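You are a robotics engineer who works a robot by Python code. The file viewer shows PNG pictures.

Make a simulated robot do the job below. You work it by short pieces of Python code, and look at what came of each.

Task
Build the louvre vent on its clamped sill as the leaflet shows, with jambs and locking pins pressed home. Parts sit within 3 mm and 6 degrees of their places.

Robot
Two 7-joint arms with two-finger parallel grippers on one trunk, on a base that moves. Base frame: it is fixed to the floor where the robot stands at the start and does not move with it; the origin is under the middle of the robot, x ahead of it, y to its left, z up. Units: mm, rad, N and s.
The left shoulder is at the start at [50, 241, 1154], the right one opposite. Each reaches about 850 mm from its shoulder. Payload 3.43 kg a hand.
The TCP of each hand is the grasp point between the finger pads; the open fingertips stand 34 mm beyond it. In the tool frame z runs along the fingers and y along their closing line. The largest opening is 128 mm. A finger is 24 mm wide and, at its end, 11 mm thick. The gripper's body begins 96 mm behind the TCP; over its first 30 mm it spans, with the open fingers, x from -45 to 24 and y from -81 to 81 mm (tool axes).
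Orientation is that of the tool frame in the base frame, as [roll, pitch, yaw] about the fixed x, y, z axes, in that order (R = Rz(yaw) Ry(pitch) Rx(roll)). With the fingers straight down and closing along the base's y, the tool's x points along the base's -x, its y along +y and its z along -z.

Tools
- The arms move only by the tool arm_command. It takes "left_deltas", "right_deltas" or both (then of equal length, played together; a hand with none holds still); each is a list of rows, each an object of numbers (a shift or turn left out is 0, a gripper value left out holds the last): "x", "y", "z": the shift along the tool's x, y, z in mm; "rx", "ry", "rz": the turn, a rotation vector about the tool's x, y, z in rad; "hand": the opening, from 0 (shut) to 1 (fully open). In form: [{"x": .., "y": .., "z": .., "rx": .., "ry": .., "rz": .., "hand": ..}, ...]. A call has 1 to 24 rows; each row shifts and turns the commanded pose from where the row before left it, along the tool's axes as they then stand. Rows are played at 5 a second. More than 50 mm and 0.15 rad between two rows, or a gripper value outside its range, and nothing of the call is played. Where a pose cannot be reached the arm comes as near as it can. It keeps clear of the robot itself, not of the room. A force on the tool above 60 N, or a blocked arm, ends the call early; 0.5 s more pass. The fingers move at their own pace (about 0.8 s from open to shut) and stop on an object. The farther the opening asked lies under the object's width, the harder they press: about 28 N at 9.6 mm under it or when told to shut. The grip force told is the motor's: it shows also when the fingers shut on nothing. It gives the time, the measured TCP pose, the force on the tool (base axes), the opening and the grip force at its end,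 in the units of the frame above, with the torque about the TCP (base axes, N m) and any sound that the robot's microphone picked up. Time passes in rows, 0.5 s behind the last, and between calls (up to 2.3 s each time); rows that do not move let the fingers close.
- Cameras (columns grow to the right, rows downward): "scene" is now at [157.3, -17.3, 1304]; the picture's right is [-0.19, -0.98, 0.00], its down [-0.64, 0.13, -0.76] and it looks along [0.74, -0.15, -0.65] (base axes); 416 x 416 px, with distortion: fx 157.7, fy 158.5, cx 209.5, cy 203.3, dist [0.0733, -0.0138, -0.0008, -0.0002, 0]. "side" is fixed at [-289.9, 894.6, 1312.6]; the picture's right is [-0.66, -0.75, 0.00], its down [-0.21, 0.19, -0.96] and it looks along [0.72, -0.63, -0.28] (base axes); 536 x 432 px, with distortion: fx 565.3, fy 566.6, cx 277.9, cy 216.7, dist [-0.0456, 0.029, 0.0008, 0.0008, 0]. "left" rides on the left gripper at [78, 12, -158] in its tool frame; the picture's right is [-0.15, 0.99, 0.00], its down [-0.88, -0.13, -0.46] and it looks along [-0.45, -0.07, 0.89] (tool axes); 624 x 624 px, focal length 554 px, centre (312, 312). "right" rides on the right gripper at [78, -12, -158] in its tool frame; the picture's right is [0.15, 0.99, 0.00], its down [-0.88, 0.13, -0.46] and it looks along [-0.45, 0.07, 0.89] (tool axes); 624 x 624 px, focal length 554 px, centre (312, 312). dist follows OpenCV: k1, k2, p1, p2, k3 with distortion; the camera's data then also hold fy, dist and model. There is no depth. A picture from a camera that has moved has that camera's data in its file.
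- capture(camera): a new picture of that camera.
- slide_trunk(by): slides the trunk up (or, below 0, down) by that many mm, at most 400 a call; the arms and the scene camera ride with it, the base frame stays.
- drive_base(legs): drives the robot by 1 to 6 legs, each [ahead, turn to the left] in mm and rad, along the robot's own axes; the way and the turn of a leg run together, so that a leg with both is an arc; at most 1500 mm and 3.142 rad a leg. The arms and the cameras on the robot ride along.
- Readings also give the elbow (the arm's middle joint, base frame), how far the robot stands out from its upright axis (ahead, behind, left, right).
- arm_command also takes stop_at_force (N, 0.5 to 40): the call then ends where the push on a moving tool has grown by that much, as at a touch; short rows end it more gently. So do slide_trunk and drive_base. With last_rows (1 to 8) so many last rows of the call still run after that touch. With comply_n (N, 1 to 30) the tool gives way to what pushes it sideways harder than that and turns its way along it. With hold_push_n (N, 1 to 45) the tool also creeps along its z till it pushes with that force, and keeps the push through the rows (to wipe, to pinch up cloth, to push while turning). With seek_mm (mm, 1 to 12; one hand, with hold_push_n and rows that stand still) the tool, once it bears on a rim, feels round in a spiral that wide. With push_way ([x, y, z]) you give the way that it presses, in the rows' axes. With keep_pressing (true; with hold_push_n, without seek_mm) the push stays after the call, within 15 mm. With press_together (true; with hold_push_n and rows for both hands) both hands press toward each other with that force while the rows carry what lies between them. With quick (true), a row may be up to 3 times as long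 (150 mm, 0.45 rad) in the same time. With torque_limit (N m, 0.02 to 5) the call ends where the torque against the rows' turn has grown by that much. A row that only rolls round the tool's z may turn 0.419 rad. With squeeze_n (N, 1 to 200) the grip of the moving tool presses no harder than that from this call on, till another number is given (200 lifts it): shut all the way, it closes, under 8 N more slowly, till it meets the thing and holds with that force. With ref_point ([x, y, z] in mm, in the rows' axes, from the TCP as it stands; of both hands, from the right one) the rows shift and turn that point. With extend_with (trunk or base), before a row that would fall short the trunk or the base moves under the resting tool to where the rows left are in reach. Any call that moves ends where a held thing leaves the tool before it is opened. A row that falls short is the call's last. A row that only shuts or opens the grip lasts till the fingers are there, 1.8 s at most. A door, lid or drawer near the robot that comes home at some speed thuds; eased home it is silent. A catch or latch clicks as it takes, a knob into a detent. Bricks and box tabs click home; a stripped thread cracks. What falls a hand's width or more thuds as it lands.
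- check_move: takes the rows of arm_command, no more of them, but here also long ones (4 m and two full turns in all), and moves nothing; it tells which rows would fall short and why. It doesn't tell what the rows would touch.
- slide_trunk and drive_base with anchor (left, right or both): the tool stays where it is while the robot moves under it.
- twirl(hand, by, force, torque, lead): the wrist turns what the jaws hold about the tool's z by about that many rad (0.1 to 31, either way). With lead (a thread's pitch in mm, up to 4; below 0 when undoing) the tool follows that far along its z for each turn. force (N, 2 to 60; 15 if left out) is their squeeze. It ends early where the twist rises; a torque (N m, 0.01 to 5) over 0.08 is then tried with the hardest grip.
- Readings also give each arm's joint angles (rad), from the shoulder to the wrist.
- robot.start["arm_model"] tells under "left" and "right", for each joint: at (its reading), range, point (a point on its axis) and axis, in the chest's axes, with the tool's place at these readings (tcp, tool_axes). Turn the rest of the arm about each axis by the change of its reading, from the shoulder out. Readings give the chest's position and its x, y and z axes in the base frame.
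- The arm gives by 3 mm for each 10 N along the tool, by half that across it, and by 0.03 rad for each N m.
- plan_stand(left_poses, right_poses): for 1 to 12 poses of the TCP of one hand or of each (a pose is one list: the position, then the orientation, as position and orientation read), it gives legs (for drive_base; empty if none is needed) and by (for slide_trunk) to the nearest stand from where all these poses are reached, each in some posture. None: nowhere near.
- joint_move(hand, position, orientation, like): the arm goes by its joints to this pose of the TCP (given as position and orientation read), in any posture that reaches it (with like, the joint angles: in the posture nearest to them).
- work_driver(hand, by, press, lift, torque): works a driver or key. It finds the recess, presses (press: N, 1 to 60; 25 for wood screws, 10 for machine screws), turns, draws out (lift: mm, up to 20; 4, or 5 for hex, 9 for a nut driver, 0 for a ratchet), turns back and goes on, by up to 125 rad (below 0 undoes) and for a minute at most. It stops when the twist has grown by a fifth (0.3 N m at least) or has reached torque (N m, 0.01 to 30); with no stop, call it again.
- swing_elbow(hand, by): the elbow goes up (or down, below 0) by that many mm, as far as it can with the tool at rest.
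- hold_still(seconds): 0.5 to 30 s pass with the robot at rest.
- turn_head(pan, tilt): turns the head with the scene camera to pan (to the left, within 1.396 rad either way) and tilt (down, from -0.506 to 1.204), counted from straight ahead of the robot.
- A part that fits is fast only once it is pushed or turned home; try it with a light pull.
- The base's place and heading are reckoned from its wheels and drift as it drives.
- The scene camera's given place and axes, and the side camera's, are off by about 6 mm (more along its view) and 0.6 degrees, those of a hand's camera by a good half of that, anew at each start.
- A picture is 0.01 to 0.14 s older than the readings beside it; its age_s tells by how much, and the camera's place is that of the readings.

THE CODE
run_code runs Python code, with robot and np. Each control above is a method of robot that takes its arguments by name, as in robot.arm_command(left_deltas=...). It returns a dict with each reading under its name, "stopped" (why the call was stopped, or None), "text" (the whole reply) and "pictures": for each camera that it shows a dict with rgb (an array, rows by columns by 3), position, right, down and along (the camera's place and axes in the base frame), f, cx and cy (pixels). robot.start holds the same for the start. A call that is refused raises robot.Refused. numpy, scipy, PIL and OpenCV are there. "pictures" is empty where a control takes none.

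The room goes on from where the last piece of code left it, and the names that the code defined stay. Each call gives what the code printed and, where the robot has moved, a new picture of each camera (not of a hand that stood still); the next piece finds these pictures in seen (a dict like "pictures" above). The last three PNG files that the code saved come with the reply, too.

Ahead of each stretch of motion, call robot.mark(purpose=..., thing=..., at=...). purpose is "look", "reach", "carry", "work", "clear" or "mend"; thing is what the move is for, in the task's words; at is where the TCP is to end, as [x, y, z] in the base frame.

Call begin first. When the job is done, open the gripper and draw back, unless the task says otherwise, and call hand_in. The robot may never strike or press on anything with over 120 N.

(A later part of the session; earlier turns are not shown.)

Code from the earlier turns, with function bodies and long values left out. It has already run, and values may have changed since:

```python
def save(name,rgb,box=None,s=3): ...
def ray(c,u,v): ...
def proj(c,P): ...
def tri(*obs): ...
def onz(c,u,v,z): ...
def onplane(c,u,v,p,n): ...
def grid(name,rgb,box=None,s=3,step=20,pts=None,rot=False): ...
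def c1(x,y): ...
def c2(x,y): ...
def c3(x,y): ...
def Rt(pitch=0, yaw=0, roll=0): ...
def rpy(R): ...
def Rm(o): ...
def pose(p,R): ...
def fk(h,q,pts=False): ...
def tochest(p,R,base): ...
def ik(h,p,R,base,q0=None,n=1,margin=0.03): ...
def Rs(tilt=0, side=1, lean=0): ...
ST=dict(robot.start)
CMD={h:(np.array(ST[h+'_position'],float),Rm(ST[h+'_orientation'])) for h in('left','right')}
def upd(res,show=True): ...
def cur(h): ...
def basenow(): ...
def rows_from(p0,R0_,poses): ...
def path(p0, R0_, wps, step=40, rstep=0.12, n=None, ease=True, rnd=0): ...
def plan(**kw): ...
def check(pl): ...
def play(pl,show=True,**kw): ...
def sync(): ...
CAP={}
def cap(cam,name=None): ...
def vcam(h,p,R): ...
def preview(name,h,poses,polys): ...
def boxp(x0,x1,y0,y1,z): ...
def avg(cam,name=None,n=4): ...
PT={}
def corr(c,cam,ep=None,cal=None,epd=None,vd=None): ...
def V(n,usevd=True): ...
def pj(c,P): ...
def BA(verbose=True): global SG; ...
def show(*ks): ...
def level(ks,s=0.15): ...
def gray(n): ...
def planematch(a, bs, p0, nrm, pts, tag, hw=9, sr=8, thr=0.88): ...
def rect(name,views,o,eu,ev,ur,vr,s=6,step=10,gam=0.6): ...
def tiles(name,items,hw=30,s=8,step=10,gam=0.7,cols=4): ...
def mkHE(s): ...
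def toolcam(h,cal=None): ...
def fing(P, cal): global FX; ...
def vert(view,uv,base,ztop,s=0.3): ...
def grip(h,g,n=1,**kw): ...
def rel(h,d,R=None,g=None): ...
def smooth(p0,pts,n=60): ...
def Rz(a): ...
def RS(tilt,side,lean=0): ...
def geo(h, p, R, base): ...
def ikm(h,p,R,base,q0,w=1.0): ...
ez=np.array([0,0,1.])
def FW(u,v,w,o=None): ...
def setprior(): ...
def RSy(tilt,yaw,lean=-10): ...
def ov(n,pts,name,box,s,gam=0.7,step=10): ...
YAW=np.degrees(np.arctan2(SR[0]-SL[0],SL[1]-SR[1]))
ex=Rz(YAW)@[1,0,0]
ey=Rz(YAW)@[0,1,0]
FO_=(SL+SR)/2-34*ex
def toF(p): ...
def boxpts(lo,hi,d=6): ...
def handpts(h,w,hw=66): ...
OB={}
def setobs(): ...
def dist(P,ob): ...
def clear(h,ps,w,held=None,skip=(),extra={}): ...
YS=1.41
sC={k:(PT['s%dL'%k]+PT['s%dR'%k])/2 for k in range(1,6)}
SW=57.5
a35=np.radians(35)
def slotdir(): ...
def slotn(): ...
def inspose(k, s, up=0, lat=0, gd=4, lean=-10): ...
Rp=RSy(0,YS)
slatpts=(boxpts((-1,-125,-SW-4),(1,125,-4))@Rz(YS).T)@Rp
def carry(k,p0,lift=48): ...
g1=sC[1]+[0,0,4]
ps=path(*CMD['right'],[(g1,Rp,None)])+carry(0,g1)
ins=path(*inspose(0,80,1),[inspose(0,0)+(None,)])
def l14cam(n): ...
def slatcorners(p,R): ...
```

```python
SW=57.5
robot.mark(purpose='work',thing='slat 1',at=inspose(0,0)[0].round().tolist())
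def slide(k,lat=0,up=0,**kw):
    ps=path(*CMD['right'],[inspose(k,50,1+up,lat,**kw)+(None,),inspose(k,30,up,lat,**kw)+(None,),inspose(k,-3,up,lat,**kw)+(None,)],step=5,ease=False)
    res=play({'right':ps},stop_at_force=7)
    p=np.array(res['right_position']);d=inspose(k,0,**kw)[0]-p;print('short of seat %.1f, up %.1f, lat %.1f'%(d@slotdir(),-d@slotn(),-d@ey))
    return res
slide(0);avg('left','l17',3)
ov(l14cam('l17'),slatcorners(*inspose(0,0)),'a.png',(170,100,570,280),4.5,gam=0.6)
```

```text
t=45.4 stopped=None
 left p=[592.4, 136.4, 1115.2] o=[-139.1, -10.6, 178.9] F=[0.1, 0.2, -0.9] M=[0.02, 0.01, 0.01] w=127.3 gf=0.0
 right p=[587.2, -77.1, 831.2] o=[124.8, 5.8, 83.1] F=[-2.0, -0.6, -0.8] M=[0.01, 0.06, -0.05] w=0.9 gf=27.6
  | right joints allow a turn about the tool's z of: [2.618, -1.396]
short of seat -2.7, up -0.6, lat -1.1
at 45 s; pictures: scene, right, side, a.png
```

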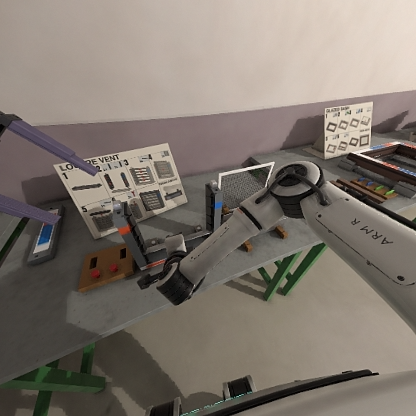

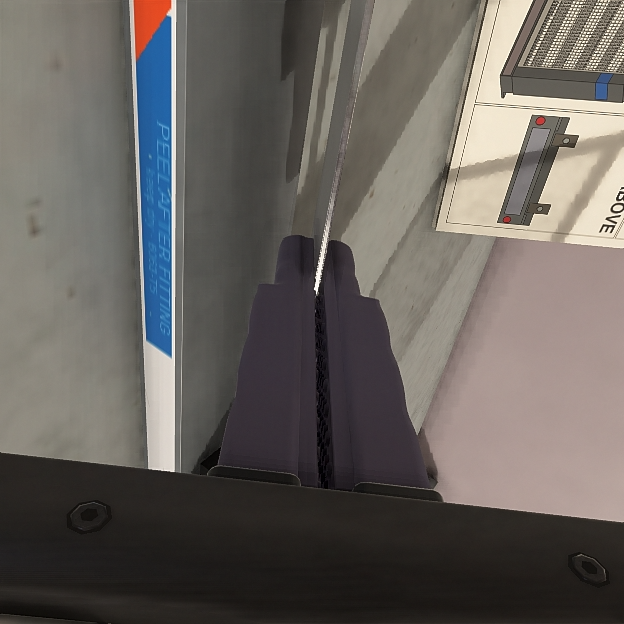

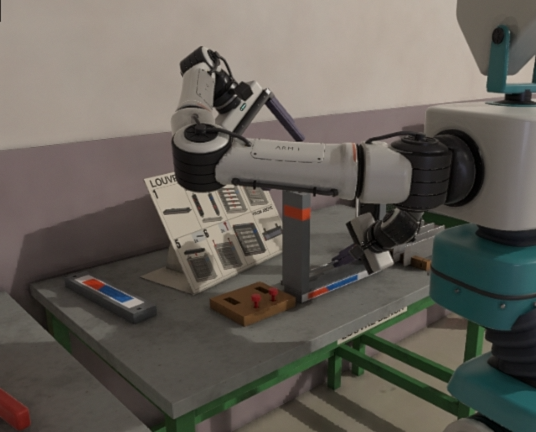

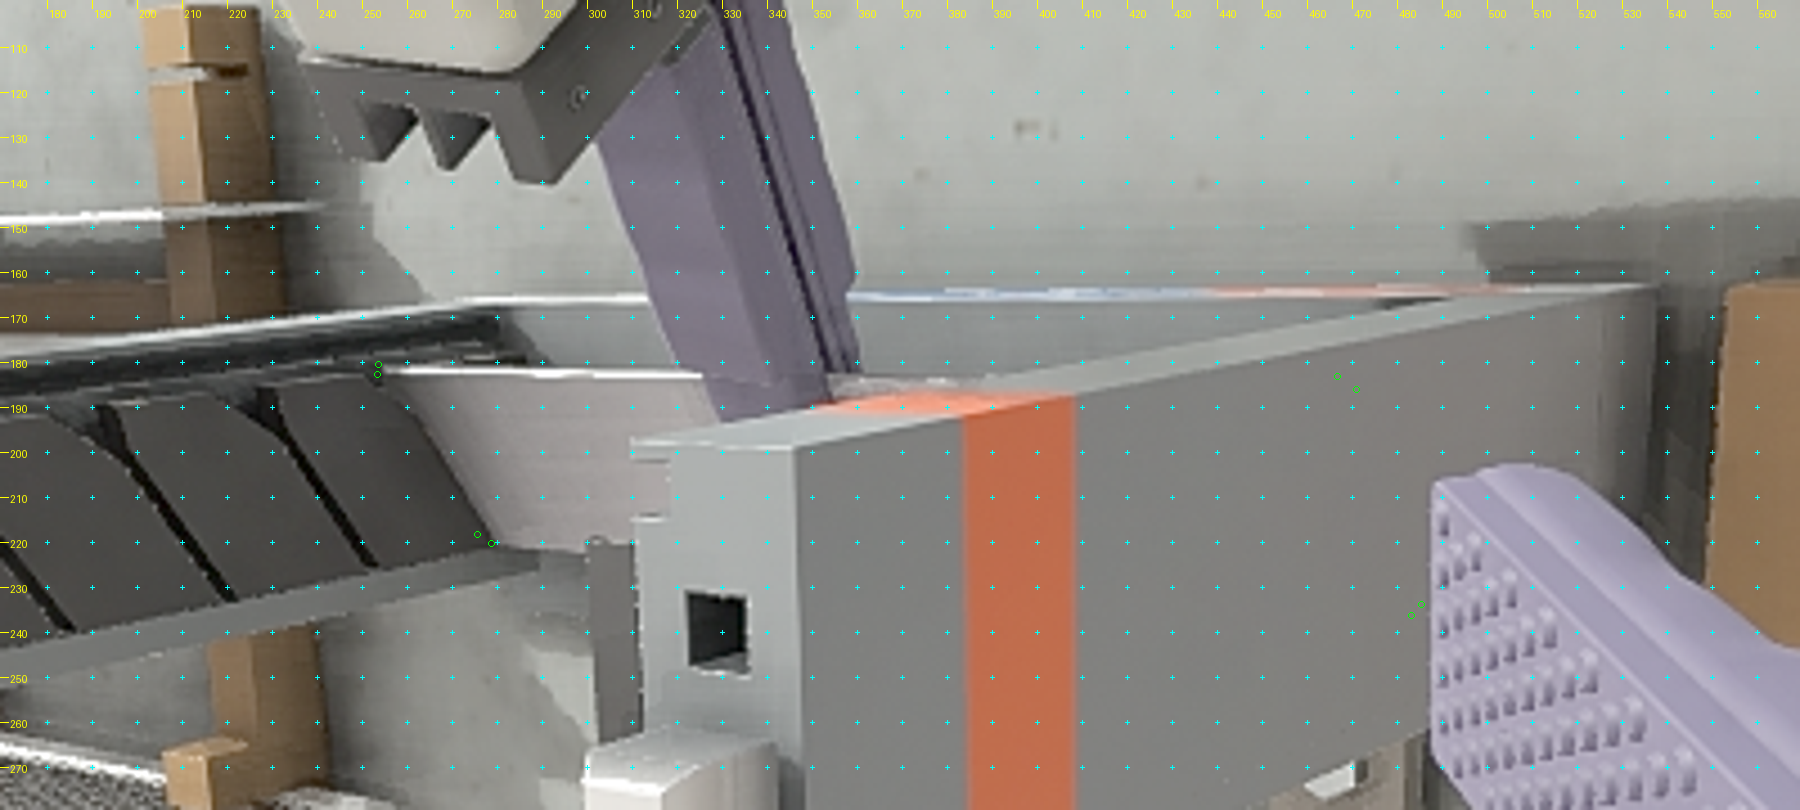

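```python
def back(k,j,w=16,Rg=None,g=None):
    # from slot k to the grip of slat j
    p0,R=CMD['right'];p1=p0-slotdir()*48
    g=sC[j]+[0,0,4] if g is None else g;top=g+[0,0,48]
    zm=max(p1[2]+25,905)
    pts=smooth(p1,[p1-slotdir()*40,[495,-215,zm+15],[500,-330,(zm+905)/2],[g[0]-6,g[1],915],top+[0,0,14],top],n=40)
    L_=np.r_[0,np.cumsum(np.linalg.norm(np.diff(np.vstack([p1,pts]),axis=0),axis=1))][1:];f=np.clip((L_/L_[-1]-0.18)/0.72,0,1);f=f*f*(3-2*f)*.4+f*.6
    wp=[(p,RSy(55*(1-t),YAW+(YS-YAW)*t),w/128) for p,t in zip(pts,f)]
    return [(p0-slotdir()*d,R,w/128) for d in(8,24,48)]+path(p1,R,wp,step=36,rstep=.115,ease=False)+[(g+[0,0,z],Rp,w/128) for z in(26,10,0)]
def slatobs(js): return {'slat%d'%j:(sC[j],Rz(YS),(-1,-125,-58),(1,125,0)) for j in js}
ps=back(0,2);clear('right',ps,16,extra=slatobs([2,3,4,5]));print(len(ps));check({'right':ps})
robot.mark(purpose='clear',thing='slat 1',at=(CMD['right'][0]-slotdir()*48).round().tolist())
grip('right',14/128)
```

```text
{'table': ('hand 30@17', 'held 999@0'), 'sill': ('hand 11@0', 'held 999@0'), 'slat2': ('hand 7@16', 'held 999@0'), 'slat3': ('hand 9@17', 'held 999@0')}
18
every row is in reach
t=46.2 stopped=None
 left p=[592.6, 136.5, 1115.1] o=[-139.1, -10.6, 178.9] F=[-0.1, -0.2, 0.0] M=[-0.01, -0.02, 0.03] w=127.3 gf=0.0
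 right p=[588.4, -75.4, 831.6] o=[124.3, 5.8, 83.1] F=[0.0, -0.1, -0.3] M=[0.01, -0.03, -0.01] w=14.2 gf=0.1
  | right joints allow a turn about the tool's z of: [2.618, -1.396]
at 46 s; pictures: scene, right, side
```

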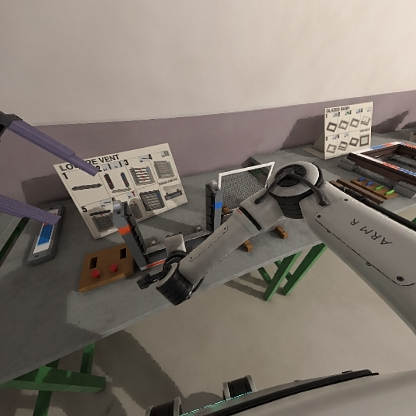

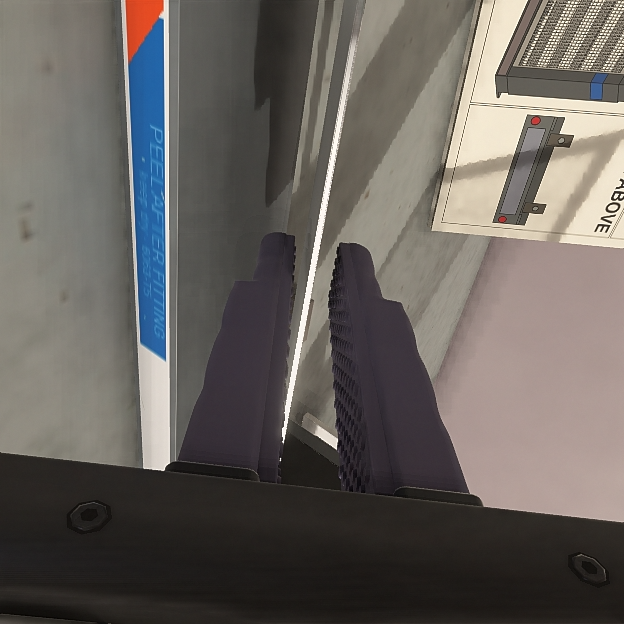

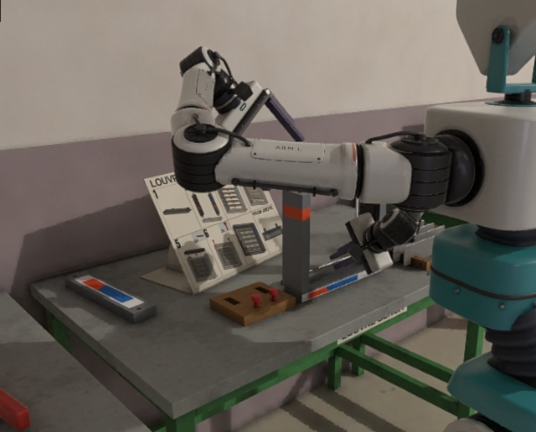

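```python
robot.mark(purpose='reach',thing='slat 2',at=(sC[2]+[0,0,4]).round().tolist())
res=play({'right':ps})
assert res['stopped'] is None
grip('right',0);avg('left','l18',3)
ov(l14cam('l18'),slatcorners(*inspose(0,0)),'a.png',(70,90,400,280),5,gam=0.6)
```

```text
t=50.2 stopped=None
 left p=[592.5, 136.4, 1115.1] o=[-139.1, -10.6, 178.9] F=[0.4, -0.5, 0.7] M=[0.04, 0.04, 0.02] w=127.3 gf=0.1
 right p=[562.1, -409.4, 826.4] o=[179.9, 10.2, 91.3] F=[-0.2, -0.5, -0.1] M=[0.02, 0.0, -0.04] w=15.9 gf=0.1
  | right joints allow a turn about the tool's z of: [4.014, -1.92]
t=50.7 stopped=None
 left p=[592.5, 136.5, 1115.1] o=[-139.1, -10.6, 178.9] F=[0.1, -0.1, -0.4] M=[-0.05, -0.01, -0.04] w=127.3 gf=0.0
 right p=[561.7, -409.4, 826.3] o=[179.9, 10.2, 91.3] F=[-0.9, -0.3, 0.1] M=[-0.02, 0.0, 0.0] w=1.2 gf=28.4
  | right joints allow a turn about the tool's z of: [4.014, -1.92]
at 51 s; pictures: scene, right, side, a.png
```

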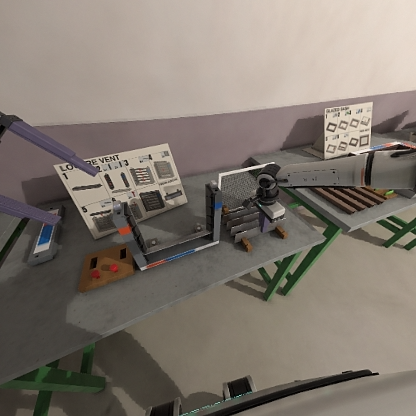

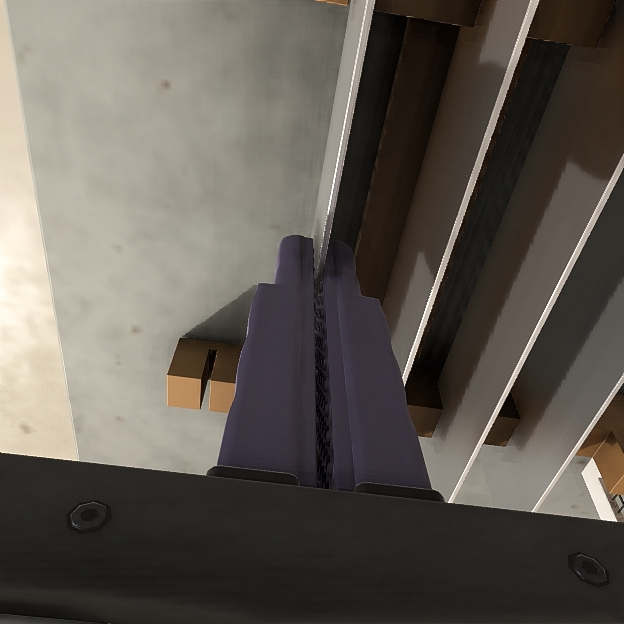

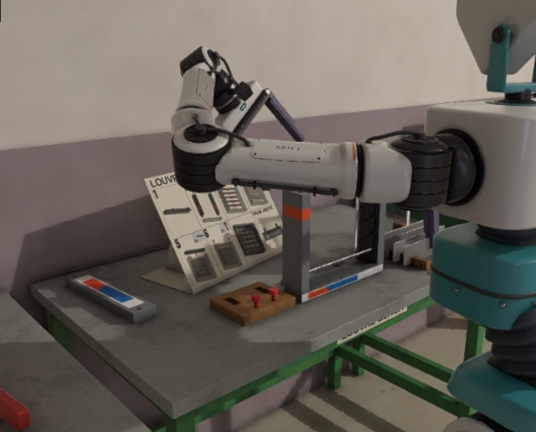

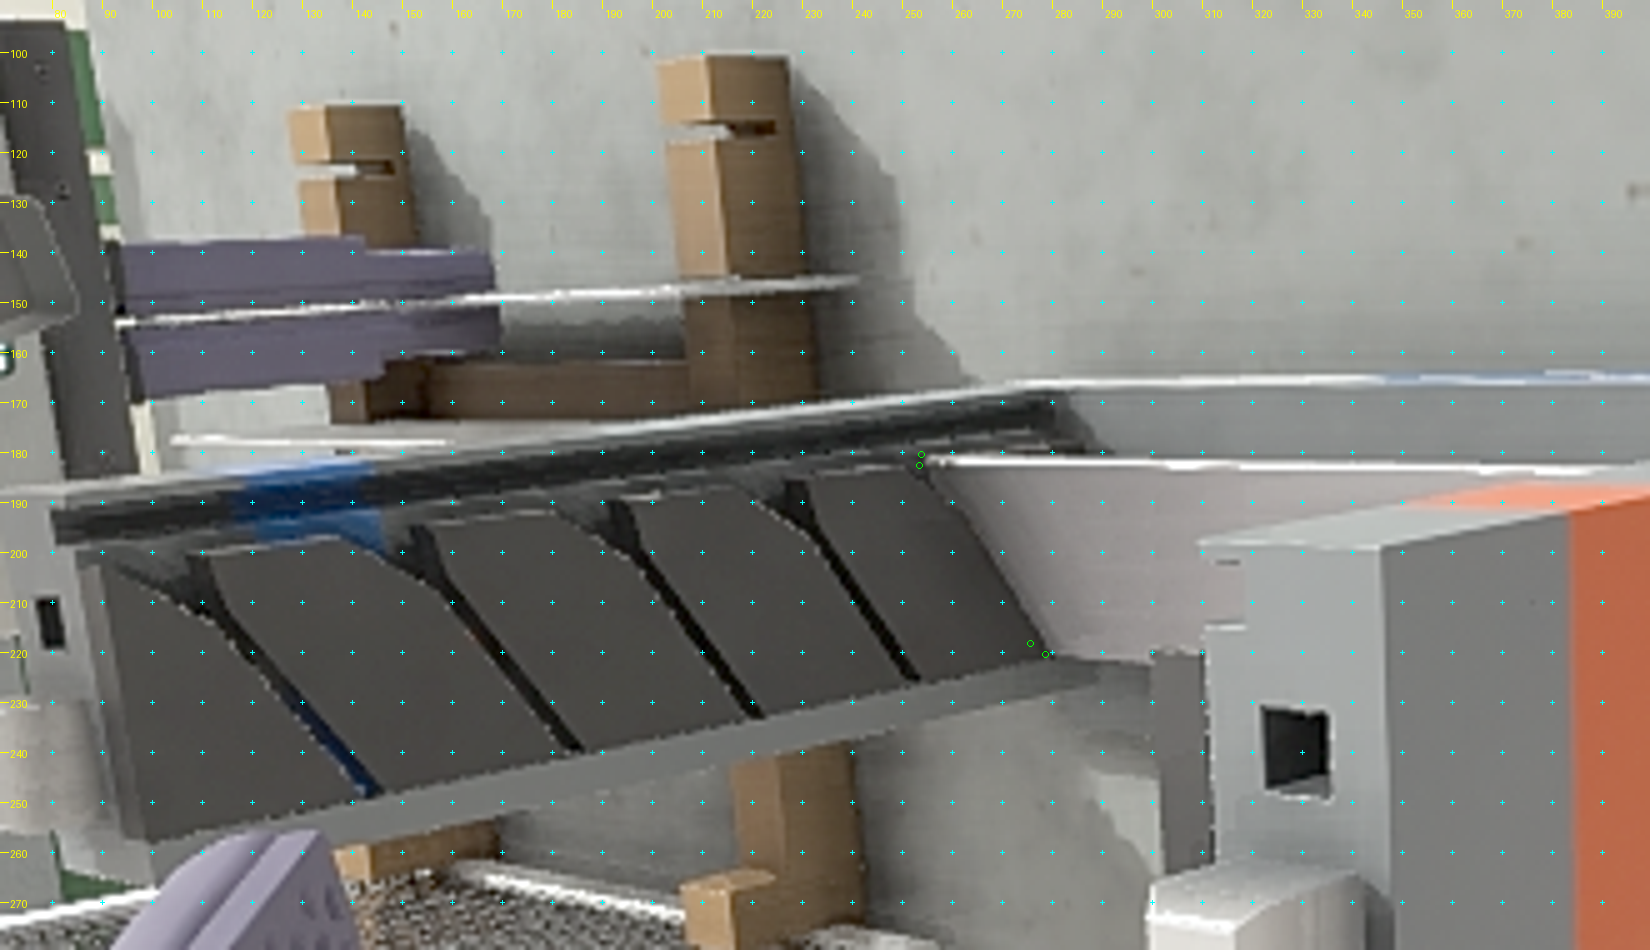

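```python
def seated(ks): return {'in%d'%k:(FW(57.4,0,12.3+44*k),np.stack([slotdir(),ey,slotn()],1),(-57,-124,-1),(0,124,1)) for k in ks}
def docarry(k,j,nm,ps=None):
    ps=carry(k,CMD['right'][0]) if ps is None else ps
    clear('right',ps[2:],4,slatpts,skip=('table',),extra={**slatobs(range(j+1,6)),**seated(range(k))}) if False else None
    robot.mark(purpose='carry',thing='slat %d'%j,at=inspose(k,0)[0].round().tolist())
    res=play({'right':ps});avg('left',nm,3)
    ov(l14cam(nm),slatcorners(*CMD['right']),'a.png',(40,40,500,260),4,gam=0.6);return res
ps=carry(1,CMD['right'][0]);clear('right',ps,4,slatpts,skip=('table','combL','combR'),extra={**slatobs([3,4,5]),**seated([0])});check({'right':ps})
docarry(1,2,'l19',ps);
```

```text
{'orange': ('hand 121@15', 'held 7@15'), 'blue': ('hand 42@0', 'held 7@15'), 'slat3': ('hand 16@0', 'held 34@0')}
every row is in reach
t=54.4 stopped=None
 left p=[592.5, 136.3, 1115.3] o=[-139.1, -10.6, 178.9] F=[-0.4, 0.2, 0.3] M=[0.0, 0.02, 0.0] w=127.3 gf=0.0
 right p=[520.0, -77.7, 923.6] o=[124.7, 5.7, 83.5] F=[-0.2, -0.1, -0.9] M=[0.01, 0.01, -0.02] w=1.1 gf=27.6
  | right joints allow a turn about the tool's z of: [2.793, -1.745]
at 54 s; pictures: scene, right, side, a.png
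```

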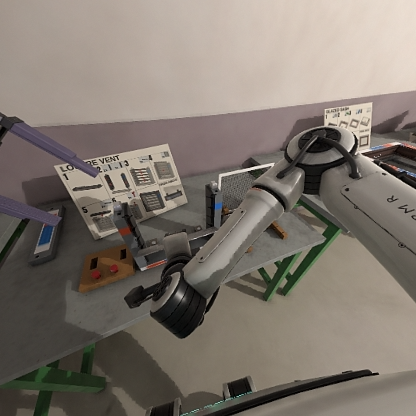

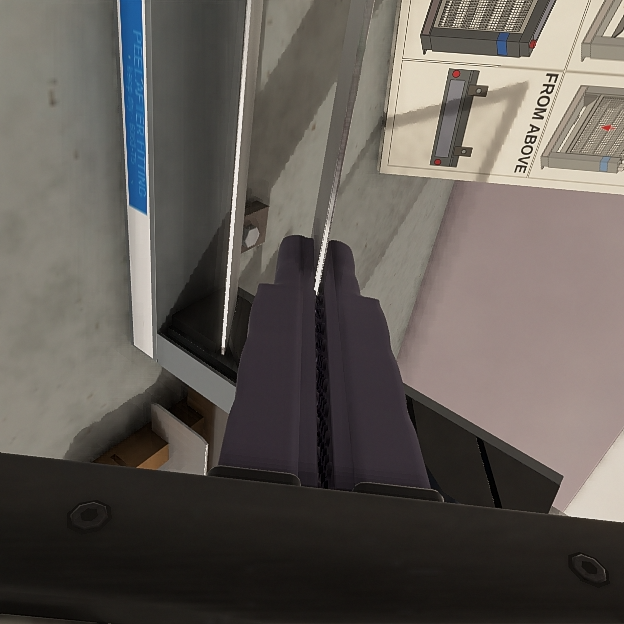

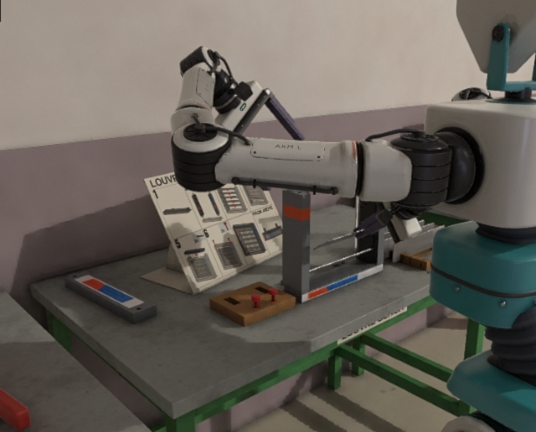

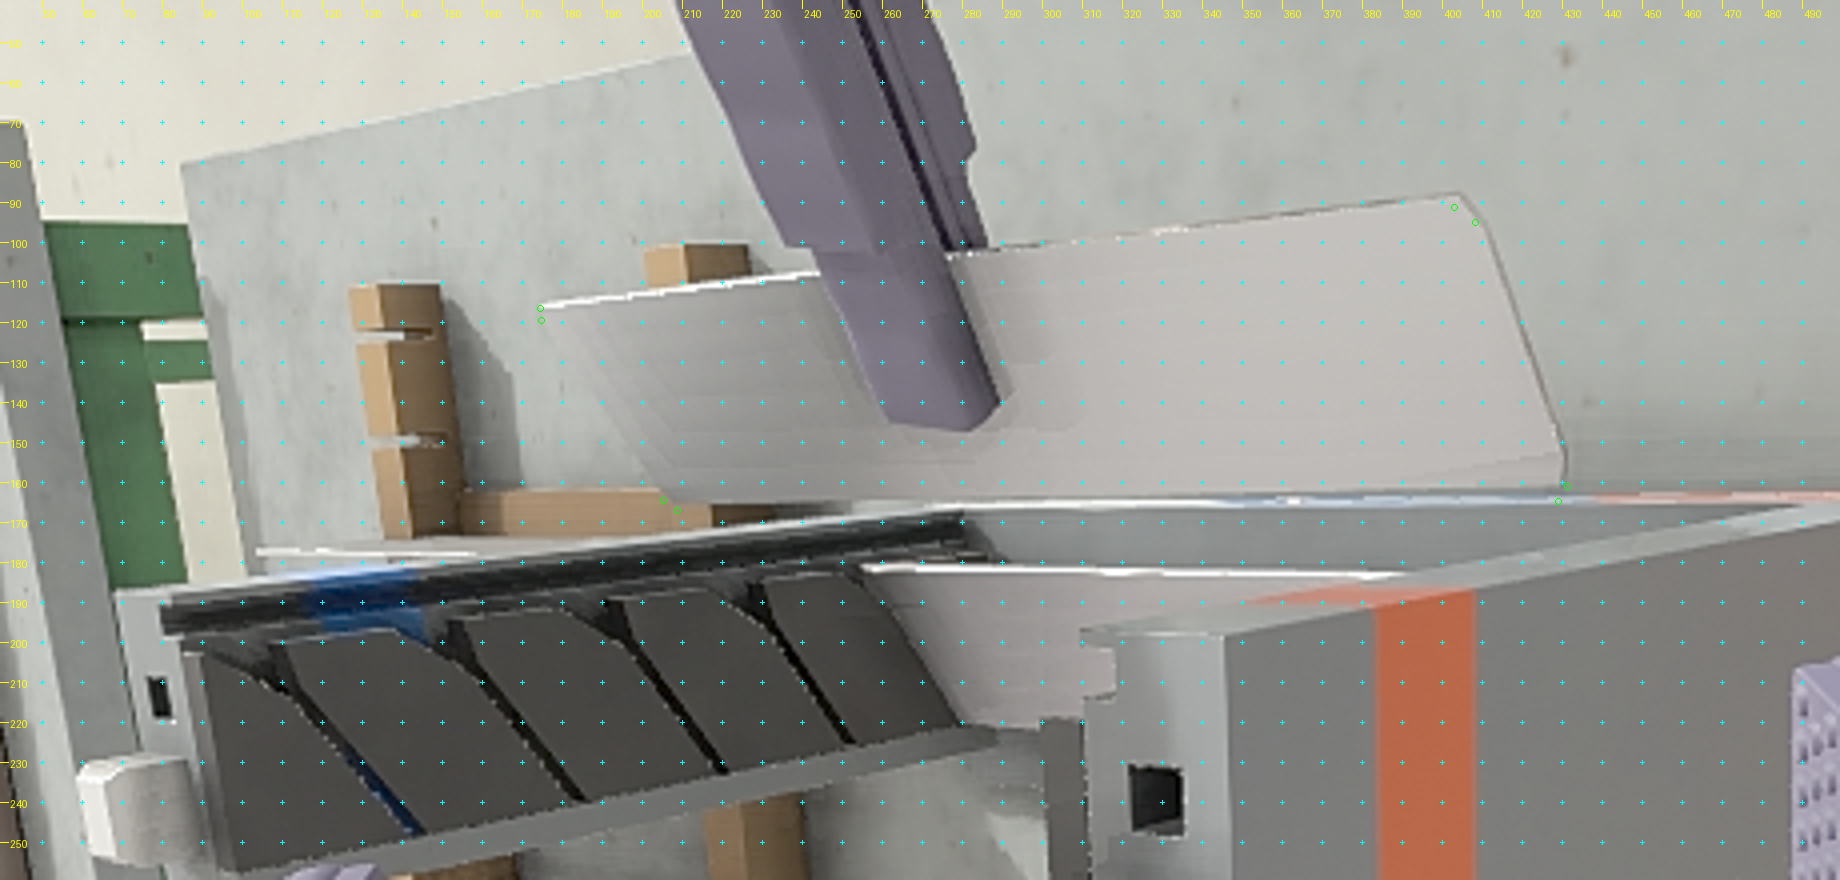

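```python
robot.mark(purpose='work',thing='slat 2',at=inspose(1,0)[0].round().tolist())
slide(1,lat=-0.5);avg('left','l20',3)
ov(l14cam('l20'),slatcorners(*inspose(1,0)),'a.png',(70,90,400,280),5,gam=0.6)
```

```text
t=58.1 stopped=None
 left p=[592.4, 136.4, 1115.3] o=[-139.1, -10.6, 178.9] F=[0.3, 0.4, 0.0] M=[0.03, -0.02, 0.01] w=127.3 gf=0.0
 right p=[586.8, -78.1, 874.7] o=[124.6, 5.6, 83.3] F=[-1.9, -0.9, 1.1] M=[0.01, 0.03, -0.16] w=1.1 gf=27.4
  | right joints allow a turn about the tool's z of: [2.793, -1.571]
short of seat -2.6, up -1.3, lat -2.1
at 58 s; pictures: scene, right, side, a.png
```

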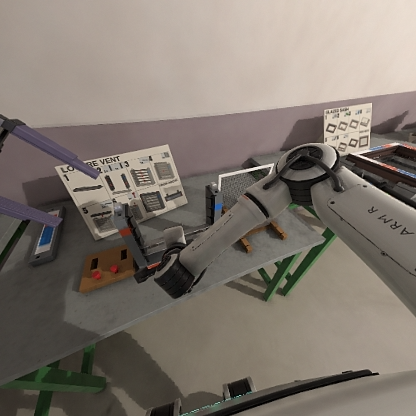

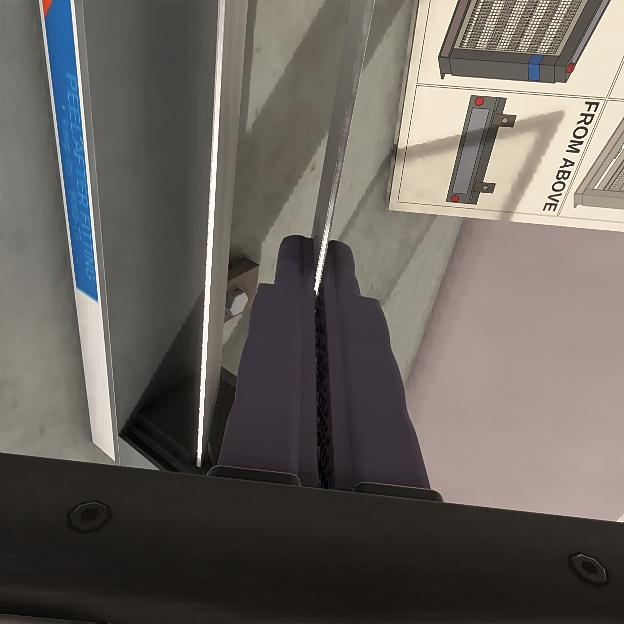

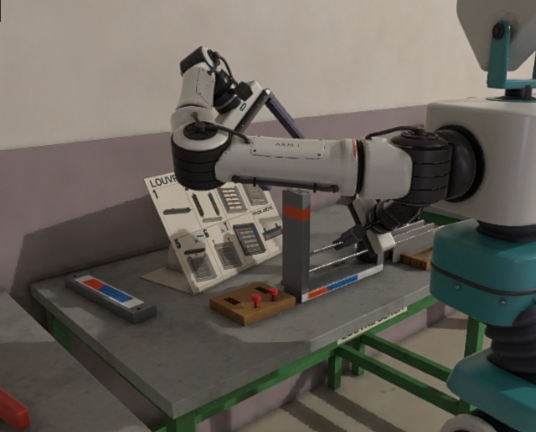

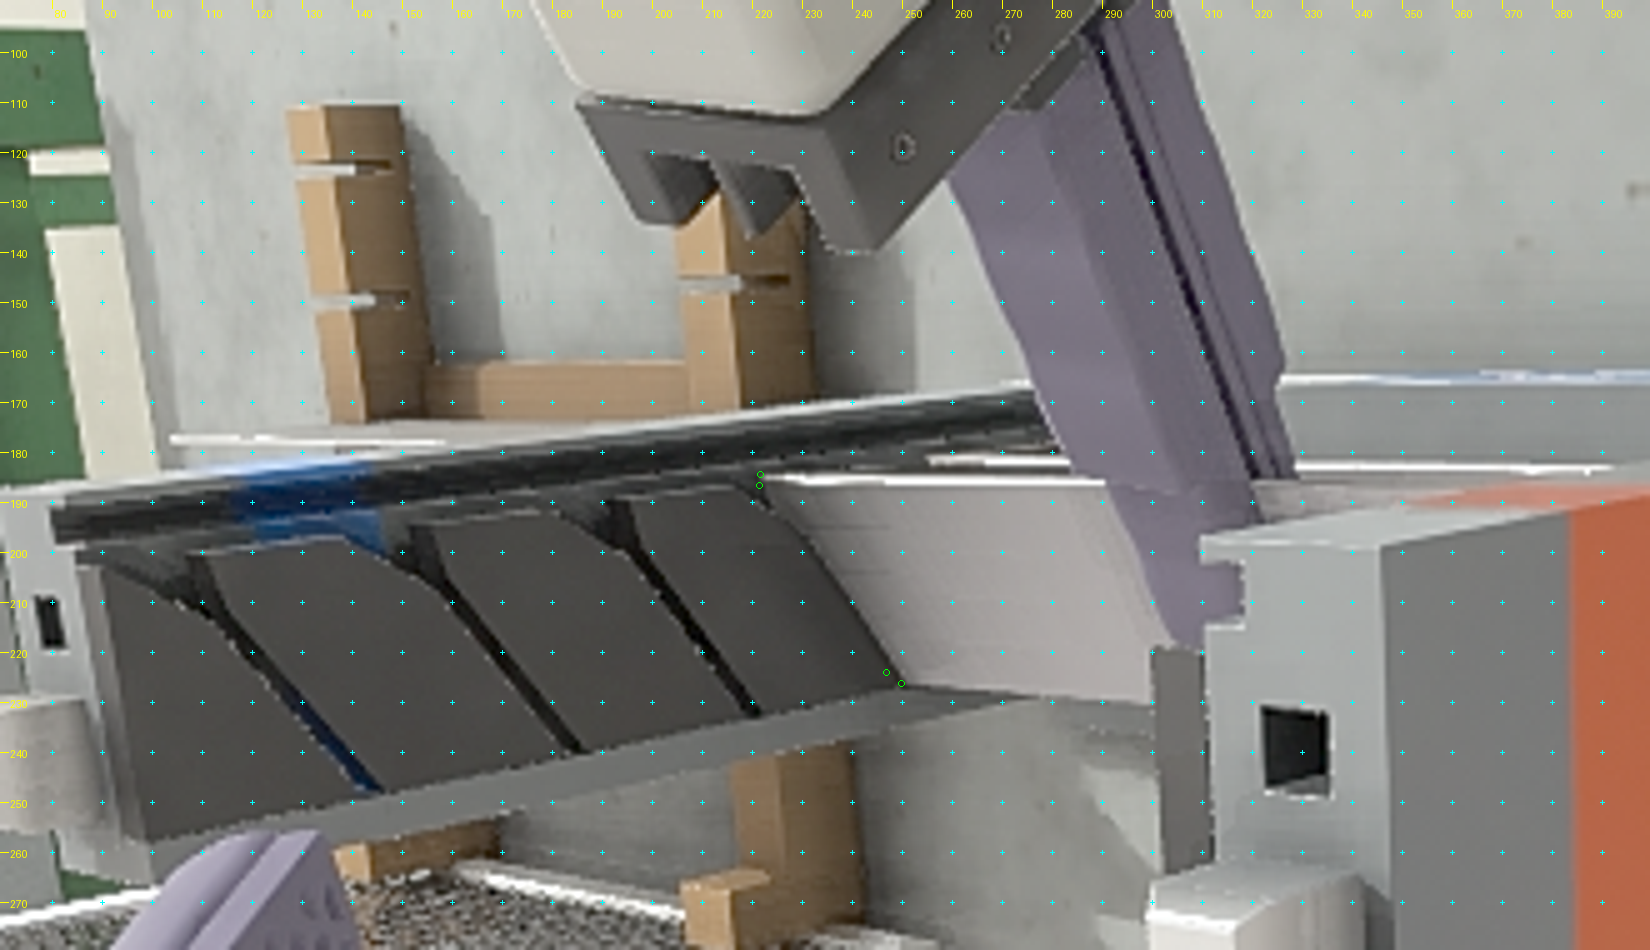

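```python
play(plan(right=[rel('right',2*slotdir())],n=2))
def fetch(k,j):
    ps=back(k,j);clear('right',ps,16,extra={**slatobs(range(j,6)),**seated(range(k+1))})
    robot.mark(purpose='clear',thing='slat %d'%(j-1),at=(CMD['right'][0]-slotdir()*48).round().tolist())
    upd(robot.arm_command(right_deltas=[{'hand':14/128}]),False)
    robot.mark(purpose='reach',thing='slat %d'%j,at=(sC[j]+[0,0,4]).round().tolist())
    res=play({'right':ps});assert res['stopped'] is None
    grip('right',0)
fetch(1,3)
```

```text
t=58.7 stopped=None
 left p=[592.1, 136.4, 1115.3] o=[-139.1, -10.5, 179.0] F=[0.5, 0.5, 0.2] M=[0.01, -0.02, 0.03] w=127.3 gf=0.0
 right p=[587.7, -77.7, 874.5] o=[124.5, 5.7, 83.1] F=[-4.5, -2.7, 2.6] M=[0.25, 0.04, 0.28] w=1.1 gf=28.0
  | right joints allow a turn about the tool's z of: [2.793, -1.571]
{'table': ('hand 30@18', 'held 999@0'), 'blue': ('hand 27@13', 'held 999@0'), 'slat3': ('hand 7@17', 'held 999@0'), 'slat4': ('hand 9@18', 'held 999@0'), 'in0': ('hand 16@0', 'held 999@0'), 'in1': ('hand 7@0', 'held 999@0')}
t=64.2 stopped=None
 left p=[592.5, 136.5, 1115.1] o=[-139.1, -10.6, 179.0] F=[-0.3, 0.8, -0.1] M=[0.0, 0.0, 0.01] w=127.3 gf=0.0
 right p=[597.2, -406.5, 826.3] o=[179.9, 9.9, 91.2] F=[0.4, 0.7, 0.1] M=[0.0, -0.05, 0.01] w=16.0 gf=0.0
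  | right joints allow a turn about the tool's z of: [4.189, -1.745]
t=64.8 stopped=None
 left p=[592.4, 136.5, 1115.2] o=[-139.1, -10.6, 179.0] F=[-0.3, 0.6, -0.1] M=[-0.03, -0.02, 0.03] w=127.3 gf=0.1
 right p=[597.1, -406.4, 826.7] o=[-180.0, 9.9, 91.3] F=[-2.3, 1.3, 0.4] M=[0.01, 0.09, 0.0] w=1.3 gf=28.6
  | right joints allow a turn about the tool's z of: [4.189, -1.745]
at 65 s; pictures: scene, right, side
```

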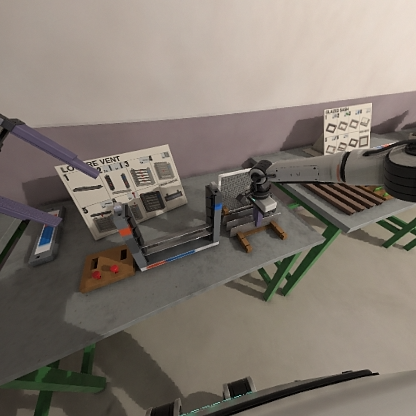

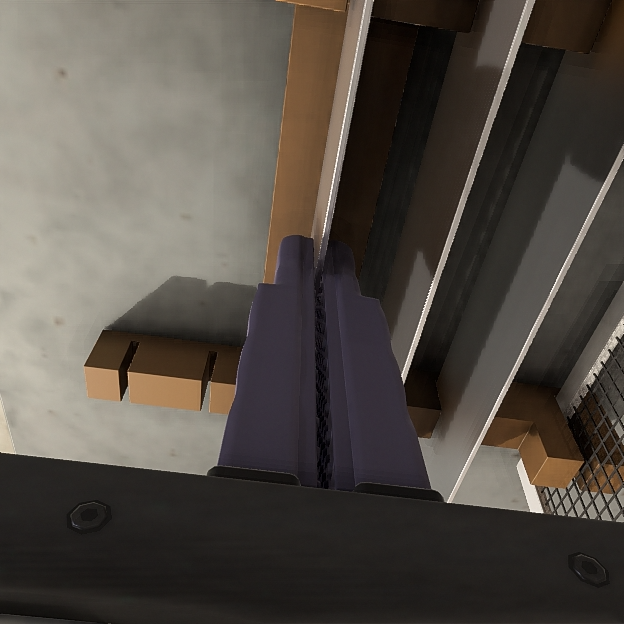

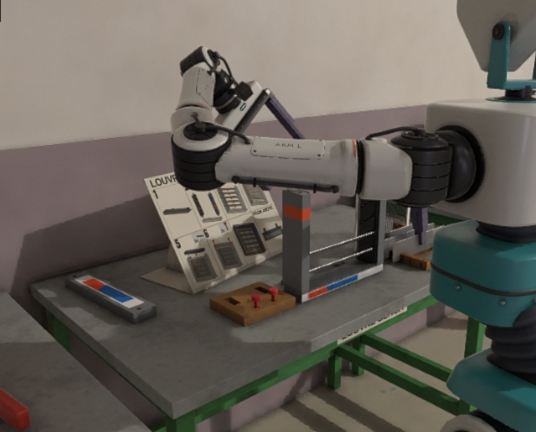

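```python
def carry2(k,p0,lift=44,t0=0,R1=None,first=None):
    pe,Re=inspose(k,80,1.0);p1=p0+[0,0,lift] if first is None else first[-1][0]
    pts=smooth(p1,[p1+[-4,0,24],[p0[0]-0.7*(p0[0]-505),p0[1]+8,p1[2]+30+0.15*(pe[2]-880)],[500,p0[1]+60,p1[2]+32+0.5*(pe[2]-880)],[490,-225,pe[2]+22],pe-slotdir()*28,pe],n=50)
    L_=np.r_[0,np.cumsum(np.linalg.norm(np.diff(np.vstack([p1,pts]),axis=0),axis=1))][1:];f=np.clip(L_/L_[-1]/0.75,0,1);f=f*f*(3-2*f)*.4+f*.6
    wp=[(p,RSy(t0+(55-t0)*t,YS+(YAW-YS)*t),None) for p,t in zip(pts,f)]
    first=first or [(p0+[0,0,z],Rp,None) for z in(lift*.2,lift*.55,lift)]
    return first+path(p1,first[-1][1],wp,step=34,rstep=.11)
ps=carry2(2,CMD['right'][0]);clear('right',ps,4,slatpts,skip=('table','combL','combR'),extra={**slatobs([4,5]),**seated([0,1])});check({'right':ps});print(np.array([p for p,_,_ in ps]).round())
```

```text
{'orange': ('hand 121@16', 'held 7@16'), 'blue': ('hand 40@0', 'held 7@16'), 'slat4': ('hand 16@0', 'held 34@0')}
every row is in reach
[[ 597. -406.  835.]
 [ 597. -406.  851.]
 [ 597. -406.  871.]
 [ 590. -406.  886.]
 [ 563. -400.  905.]
 [ 535. -387.  918.]
 [ 516. -366.  933.]
 [ 505. -340.  946.]
 [ 499. -313.  957.]
 [ 496. -283.  967.]
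 [ 494. -251.  975.]
 [ 494. -218.  980.]
 [ 494. -184.  983.]
 [ 495. -151.  984.]
 [ 499. -117.  982.]
 [ 509.  -86.  976.]
 [ 520.  -78.  968.]]
at 65 s; pictures: scene, side
```

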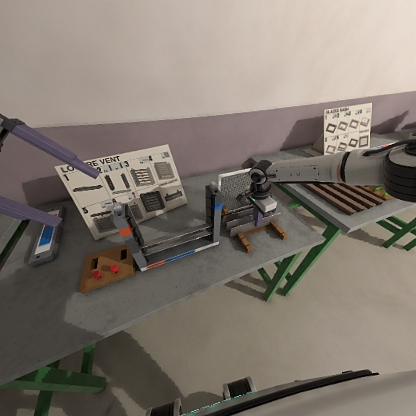

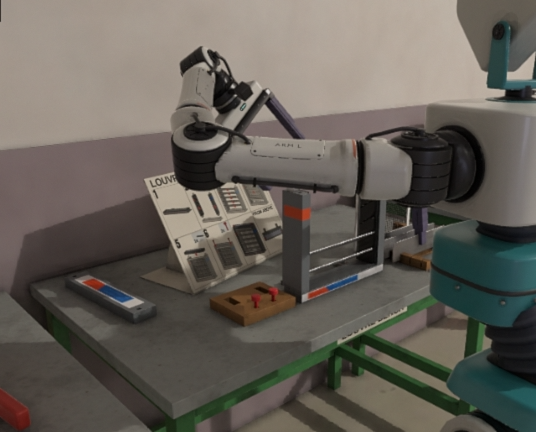

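```python
docarry(2,3,'l21',ps);
```

```text
t=68.7 stopped=None
 left p=[592.5, 136.4, 1115.2] o=[-139.1, -10.6, 179.0] F=[0.3, 0.1, -0.7] M=[-0.01, -0.03, -0.03] w=127.3 gf=0.0
 right p=[519.6, -79.6, 966.9] o=[124.7, 5.7, 83.4] F=[-0.8, 0.9, -1.0] M=[-0.01, 0.02, 0.04] w=1.2 gf=28.0
  | right joints allow a turn about the tool's z of: [2.967, -2.269]
at 69 s; pictures: scene, right, side, a.png
```

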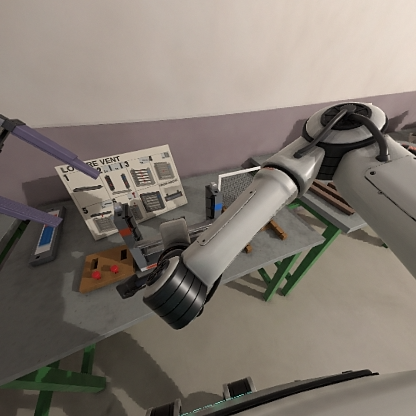

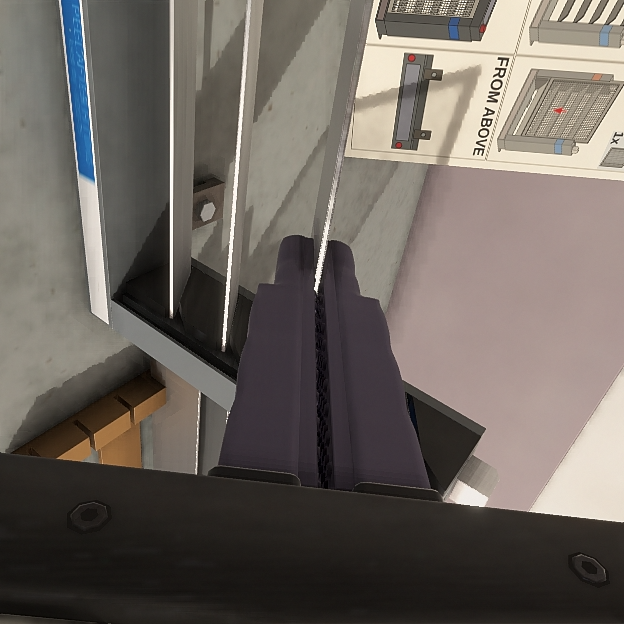

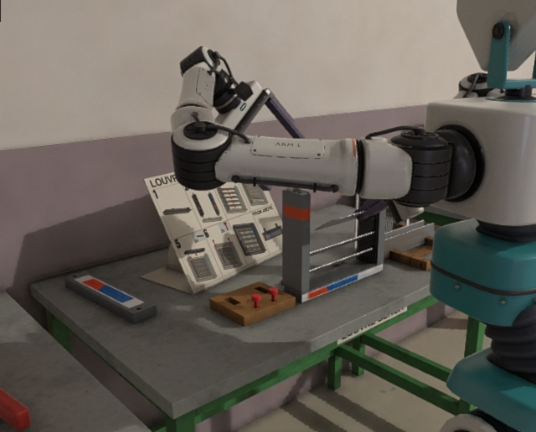

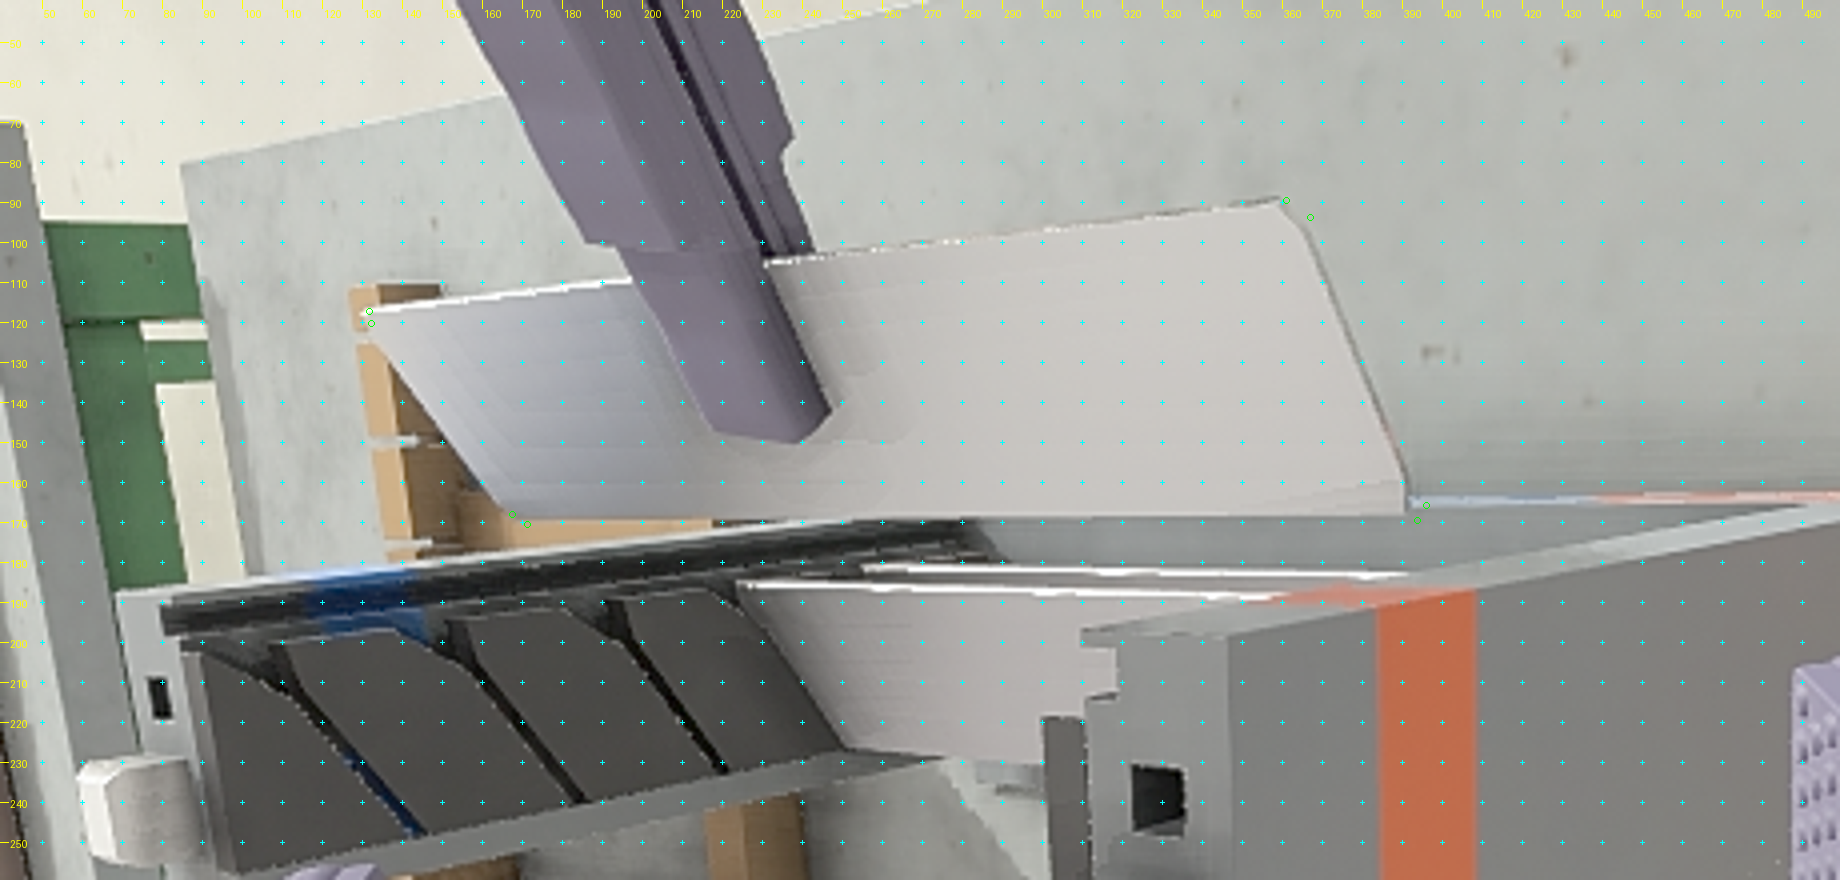

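```python
def slide(k,lat=0,up=0,end=-4.5,**kw):
    ps=path(*CMD['right'],[inspose(k,70,1+up,lat,**kw)+(None,),inspose(k,50,1+up,lat,**kw)+(None,),inspose(k,30,up,lat,**kw)+(None,),inspose(k,end,up,lat,**kw)+(None,)],step=5,ease=False)
    res=play({'right':ps},stop_at_force=8)
    p=np.array(res['right_position']);d=inspose(k,0,**kw)[0]-p;print('short of seat %.1f, up %.1f, lat %.1f'%(d@slotdir(),-d@slotn(),-d@ey))
    return res
robot.mark(purpose='work',thing='slat 3',at=inspose(2,0)[0].round().tolist())
slide(2,lat=1.0);avg('left','l22',3)
ov(l14cam('l22'),slatcorners(*inspose(2,0)),'a.png',(70,90,400,280),5,gam=0.6)
```

```text
t=72.4 stopped=None
 left p=[590.8, 136.6, 1114.2] o=[-139.1, -10.5, 179.0] F=[0.4, -0.2, -0.4] M=[0.01, 0.0, 0.02] w=127.3 gf=0.0
 right p=[586.2, -75.6, 919.6] o=[124.7, 5.6, 83.3] F=[-6.6, -1.2, 1.4] M=[0.06, 0.05, 0.03] w=1.2 gf=27.8
  | right joints allow a turn about the tool's z of: [2.967, -1.92]
short of seat -1.7, up -0.8, lat 0.4
at 72 s; pictures: scene, right, side, a.png
```

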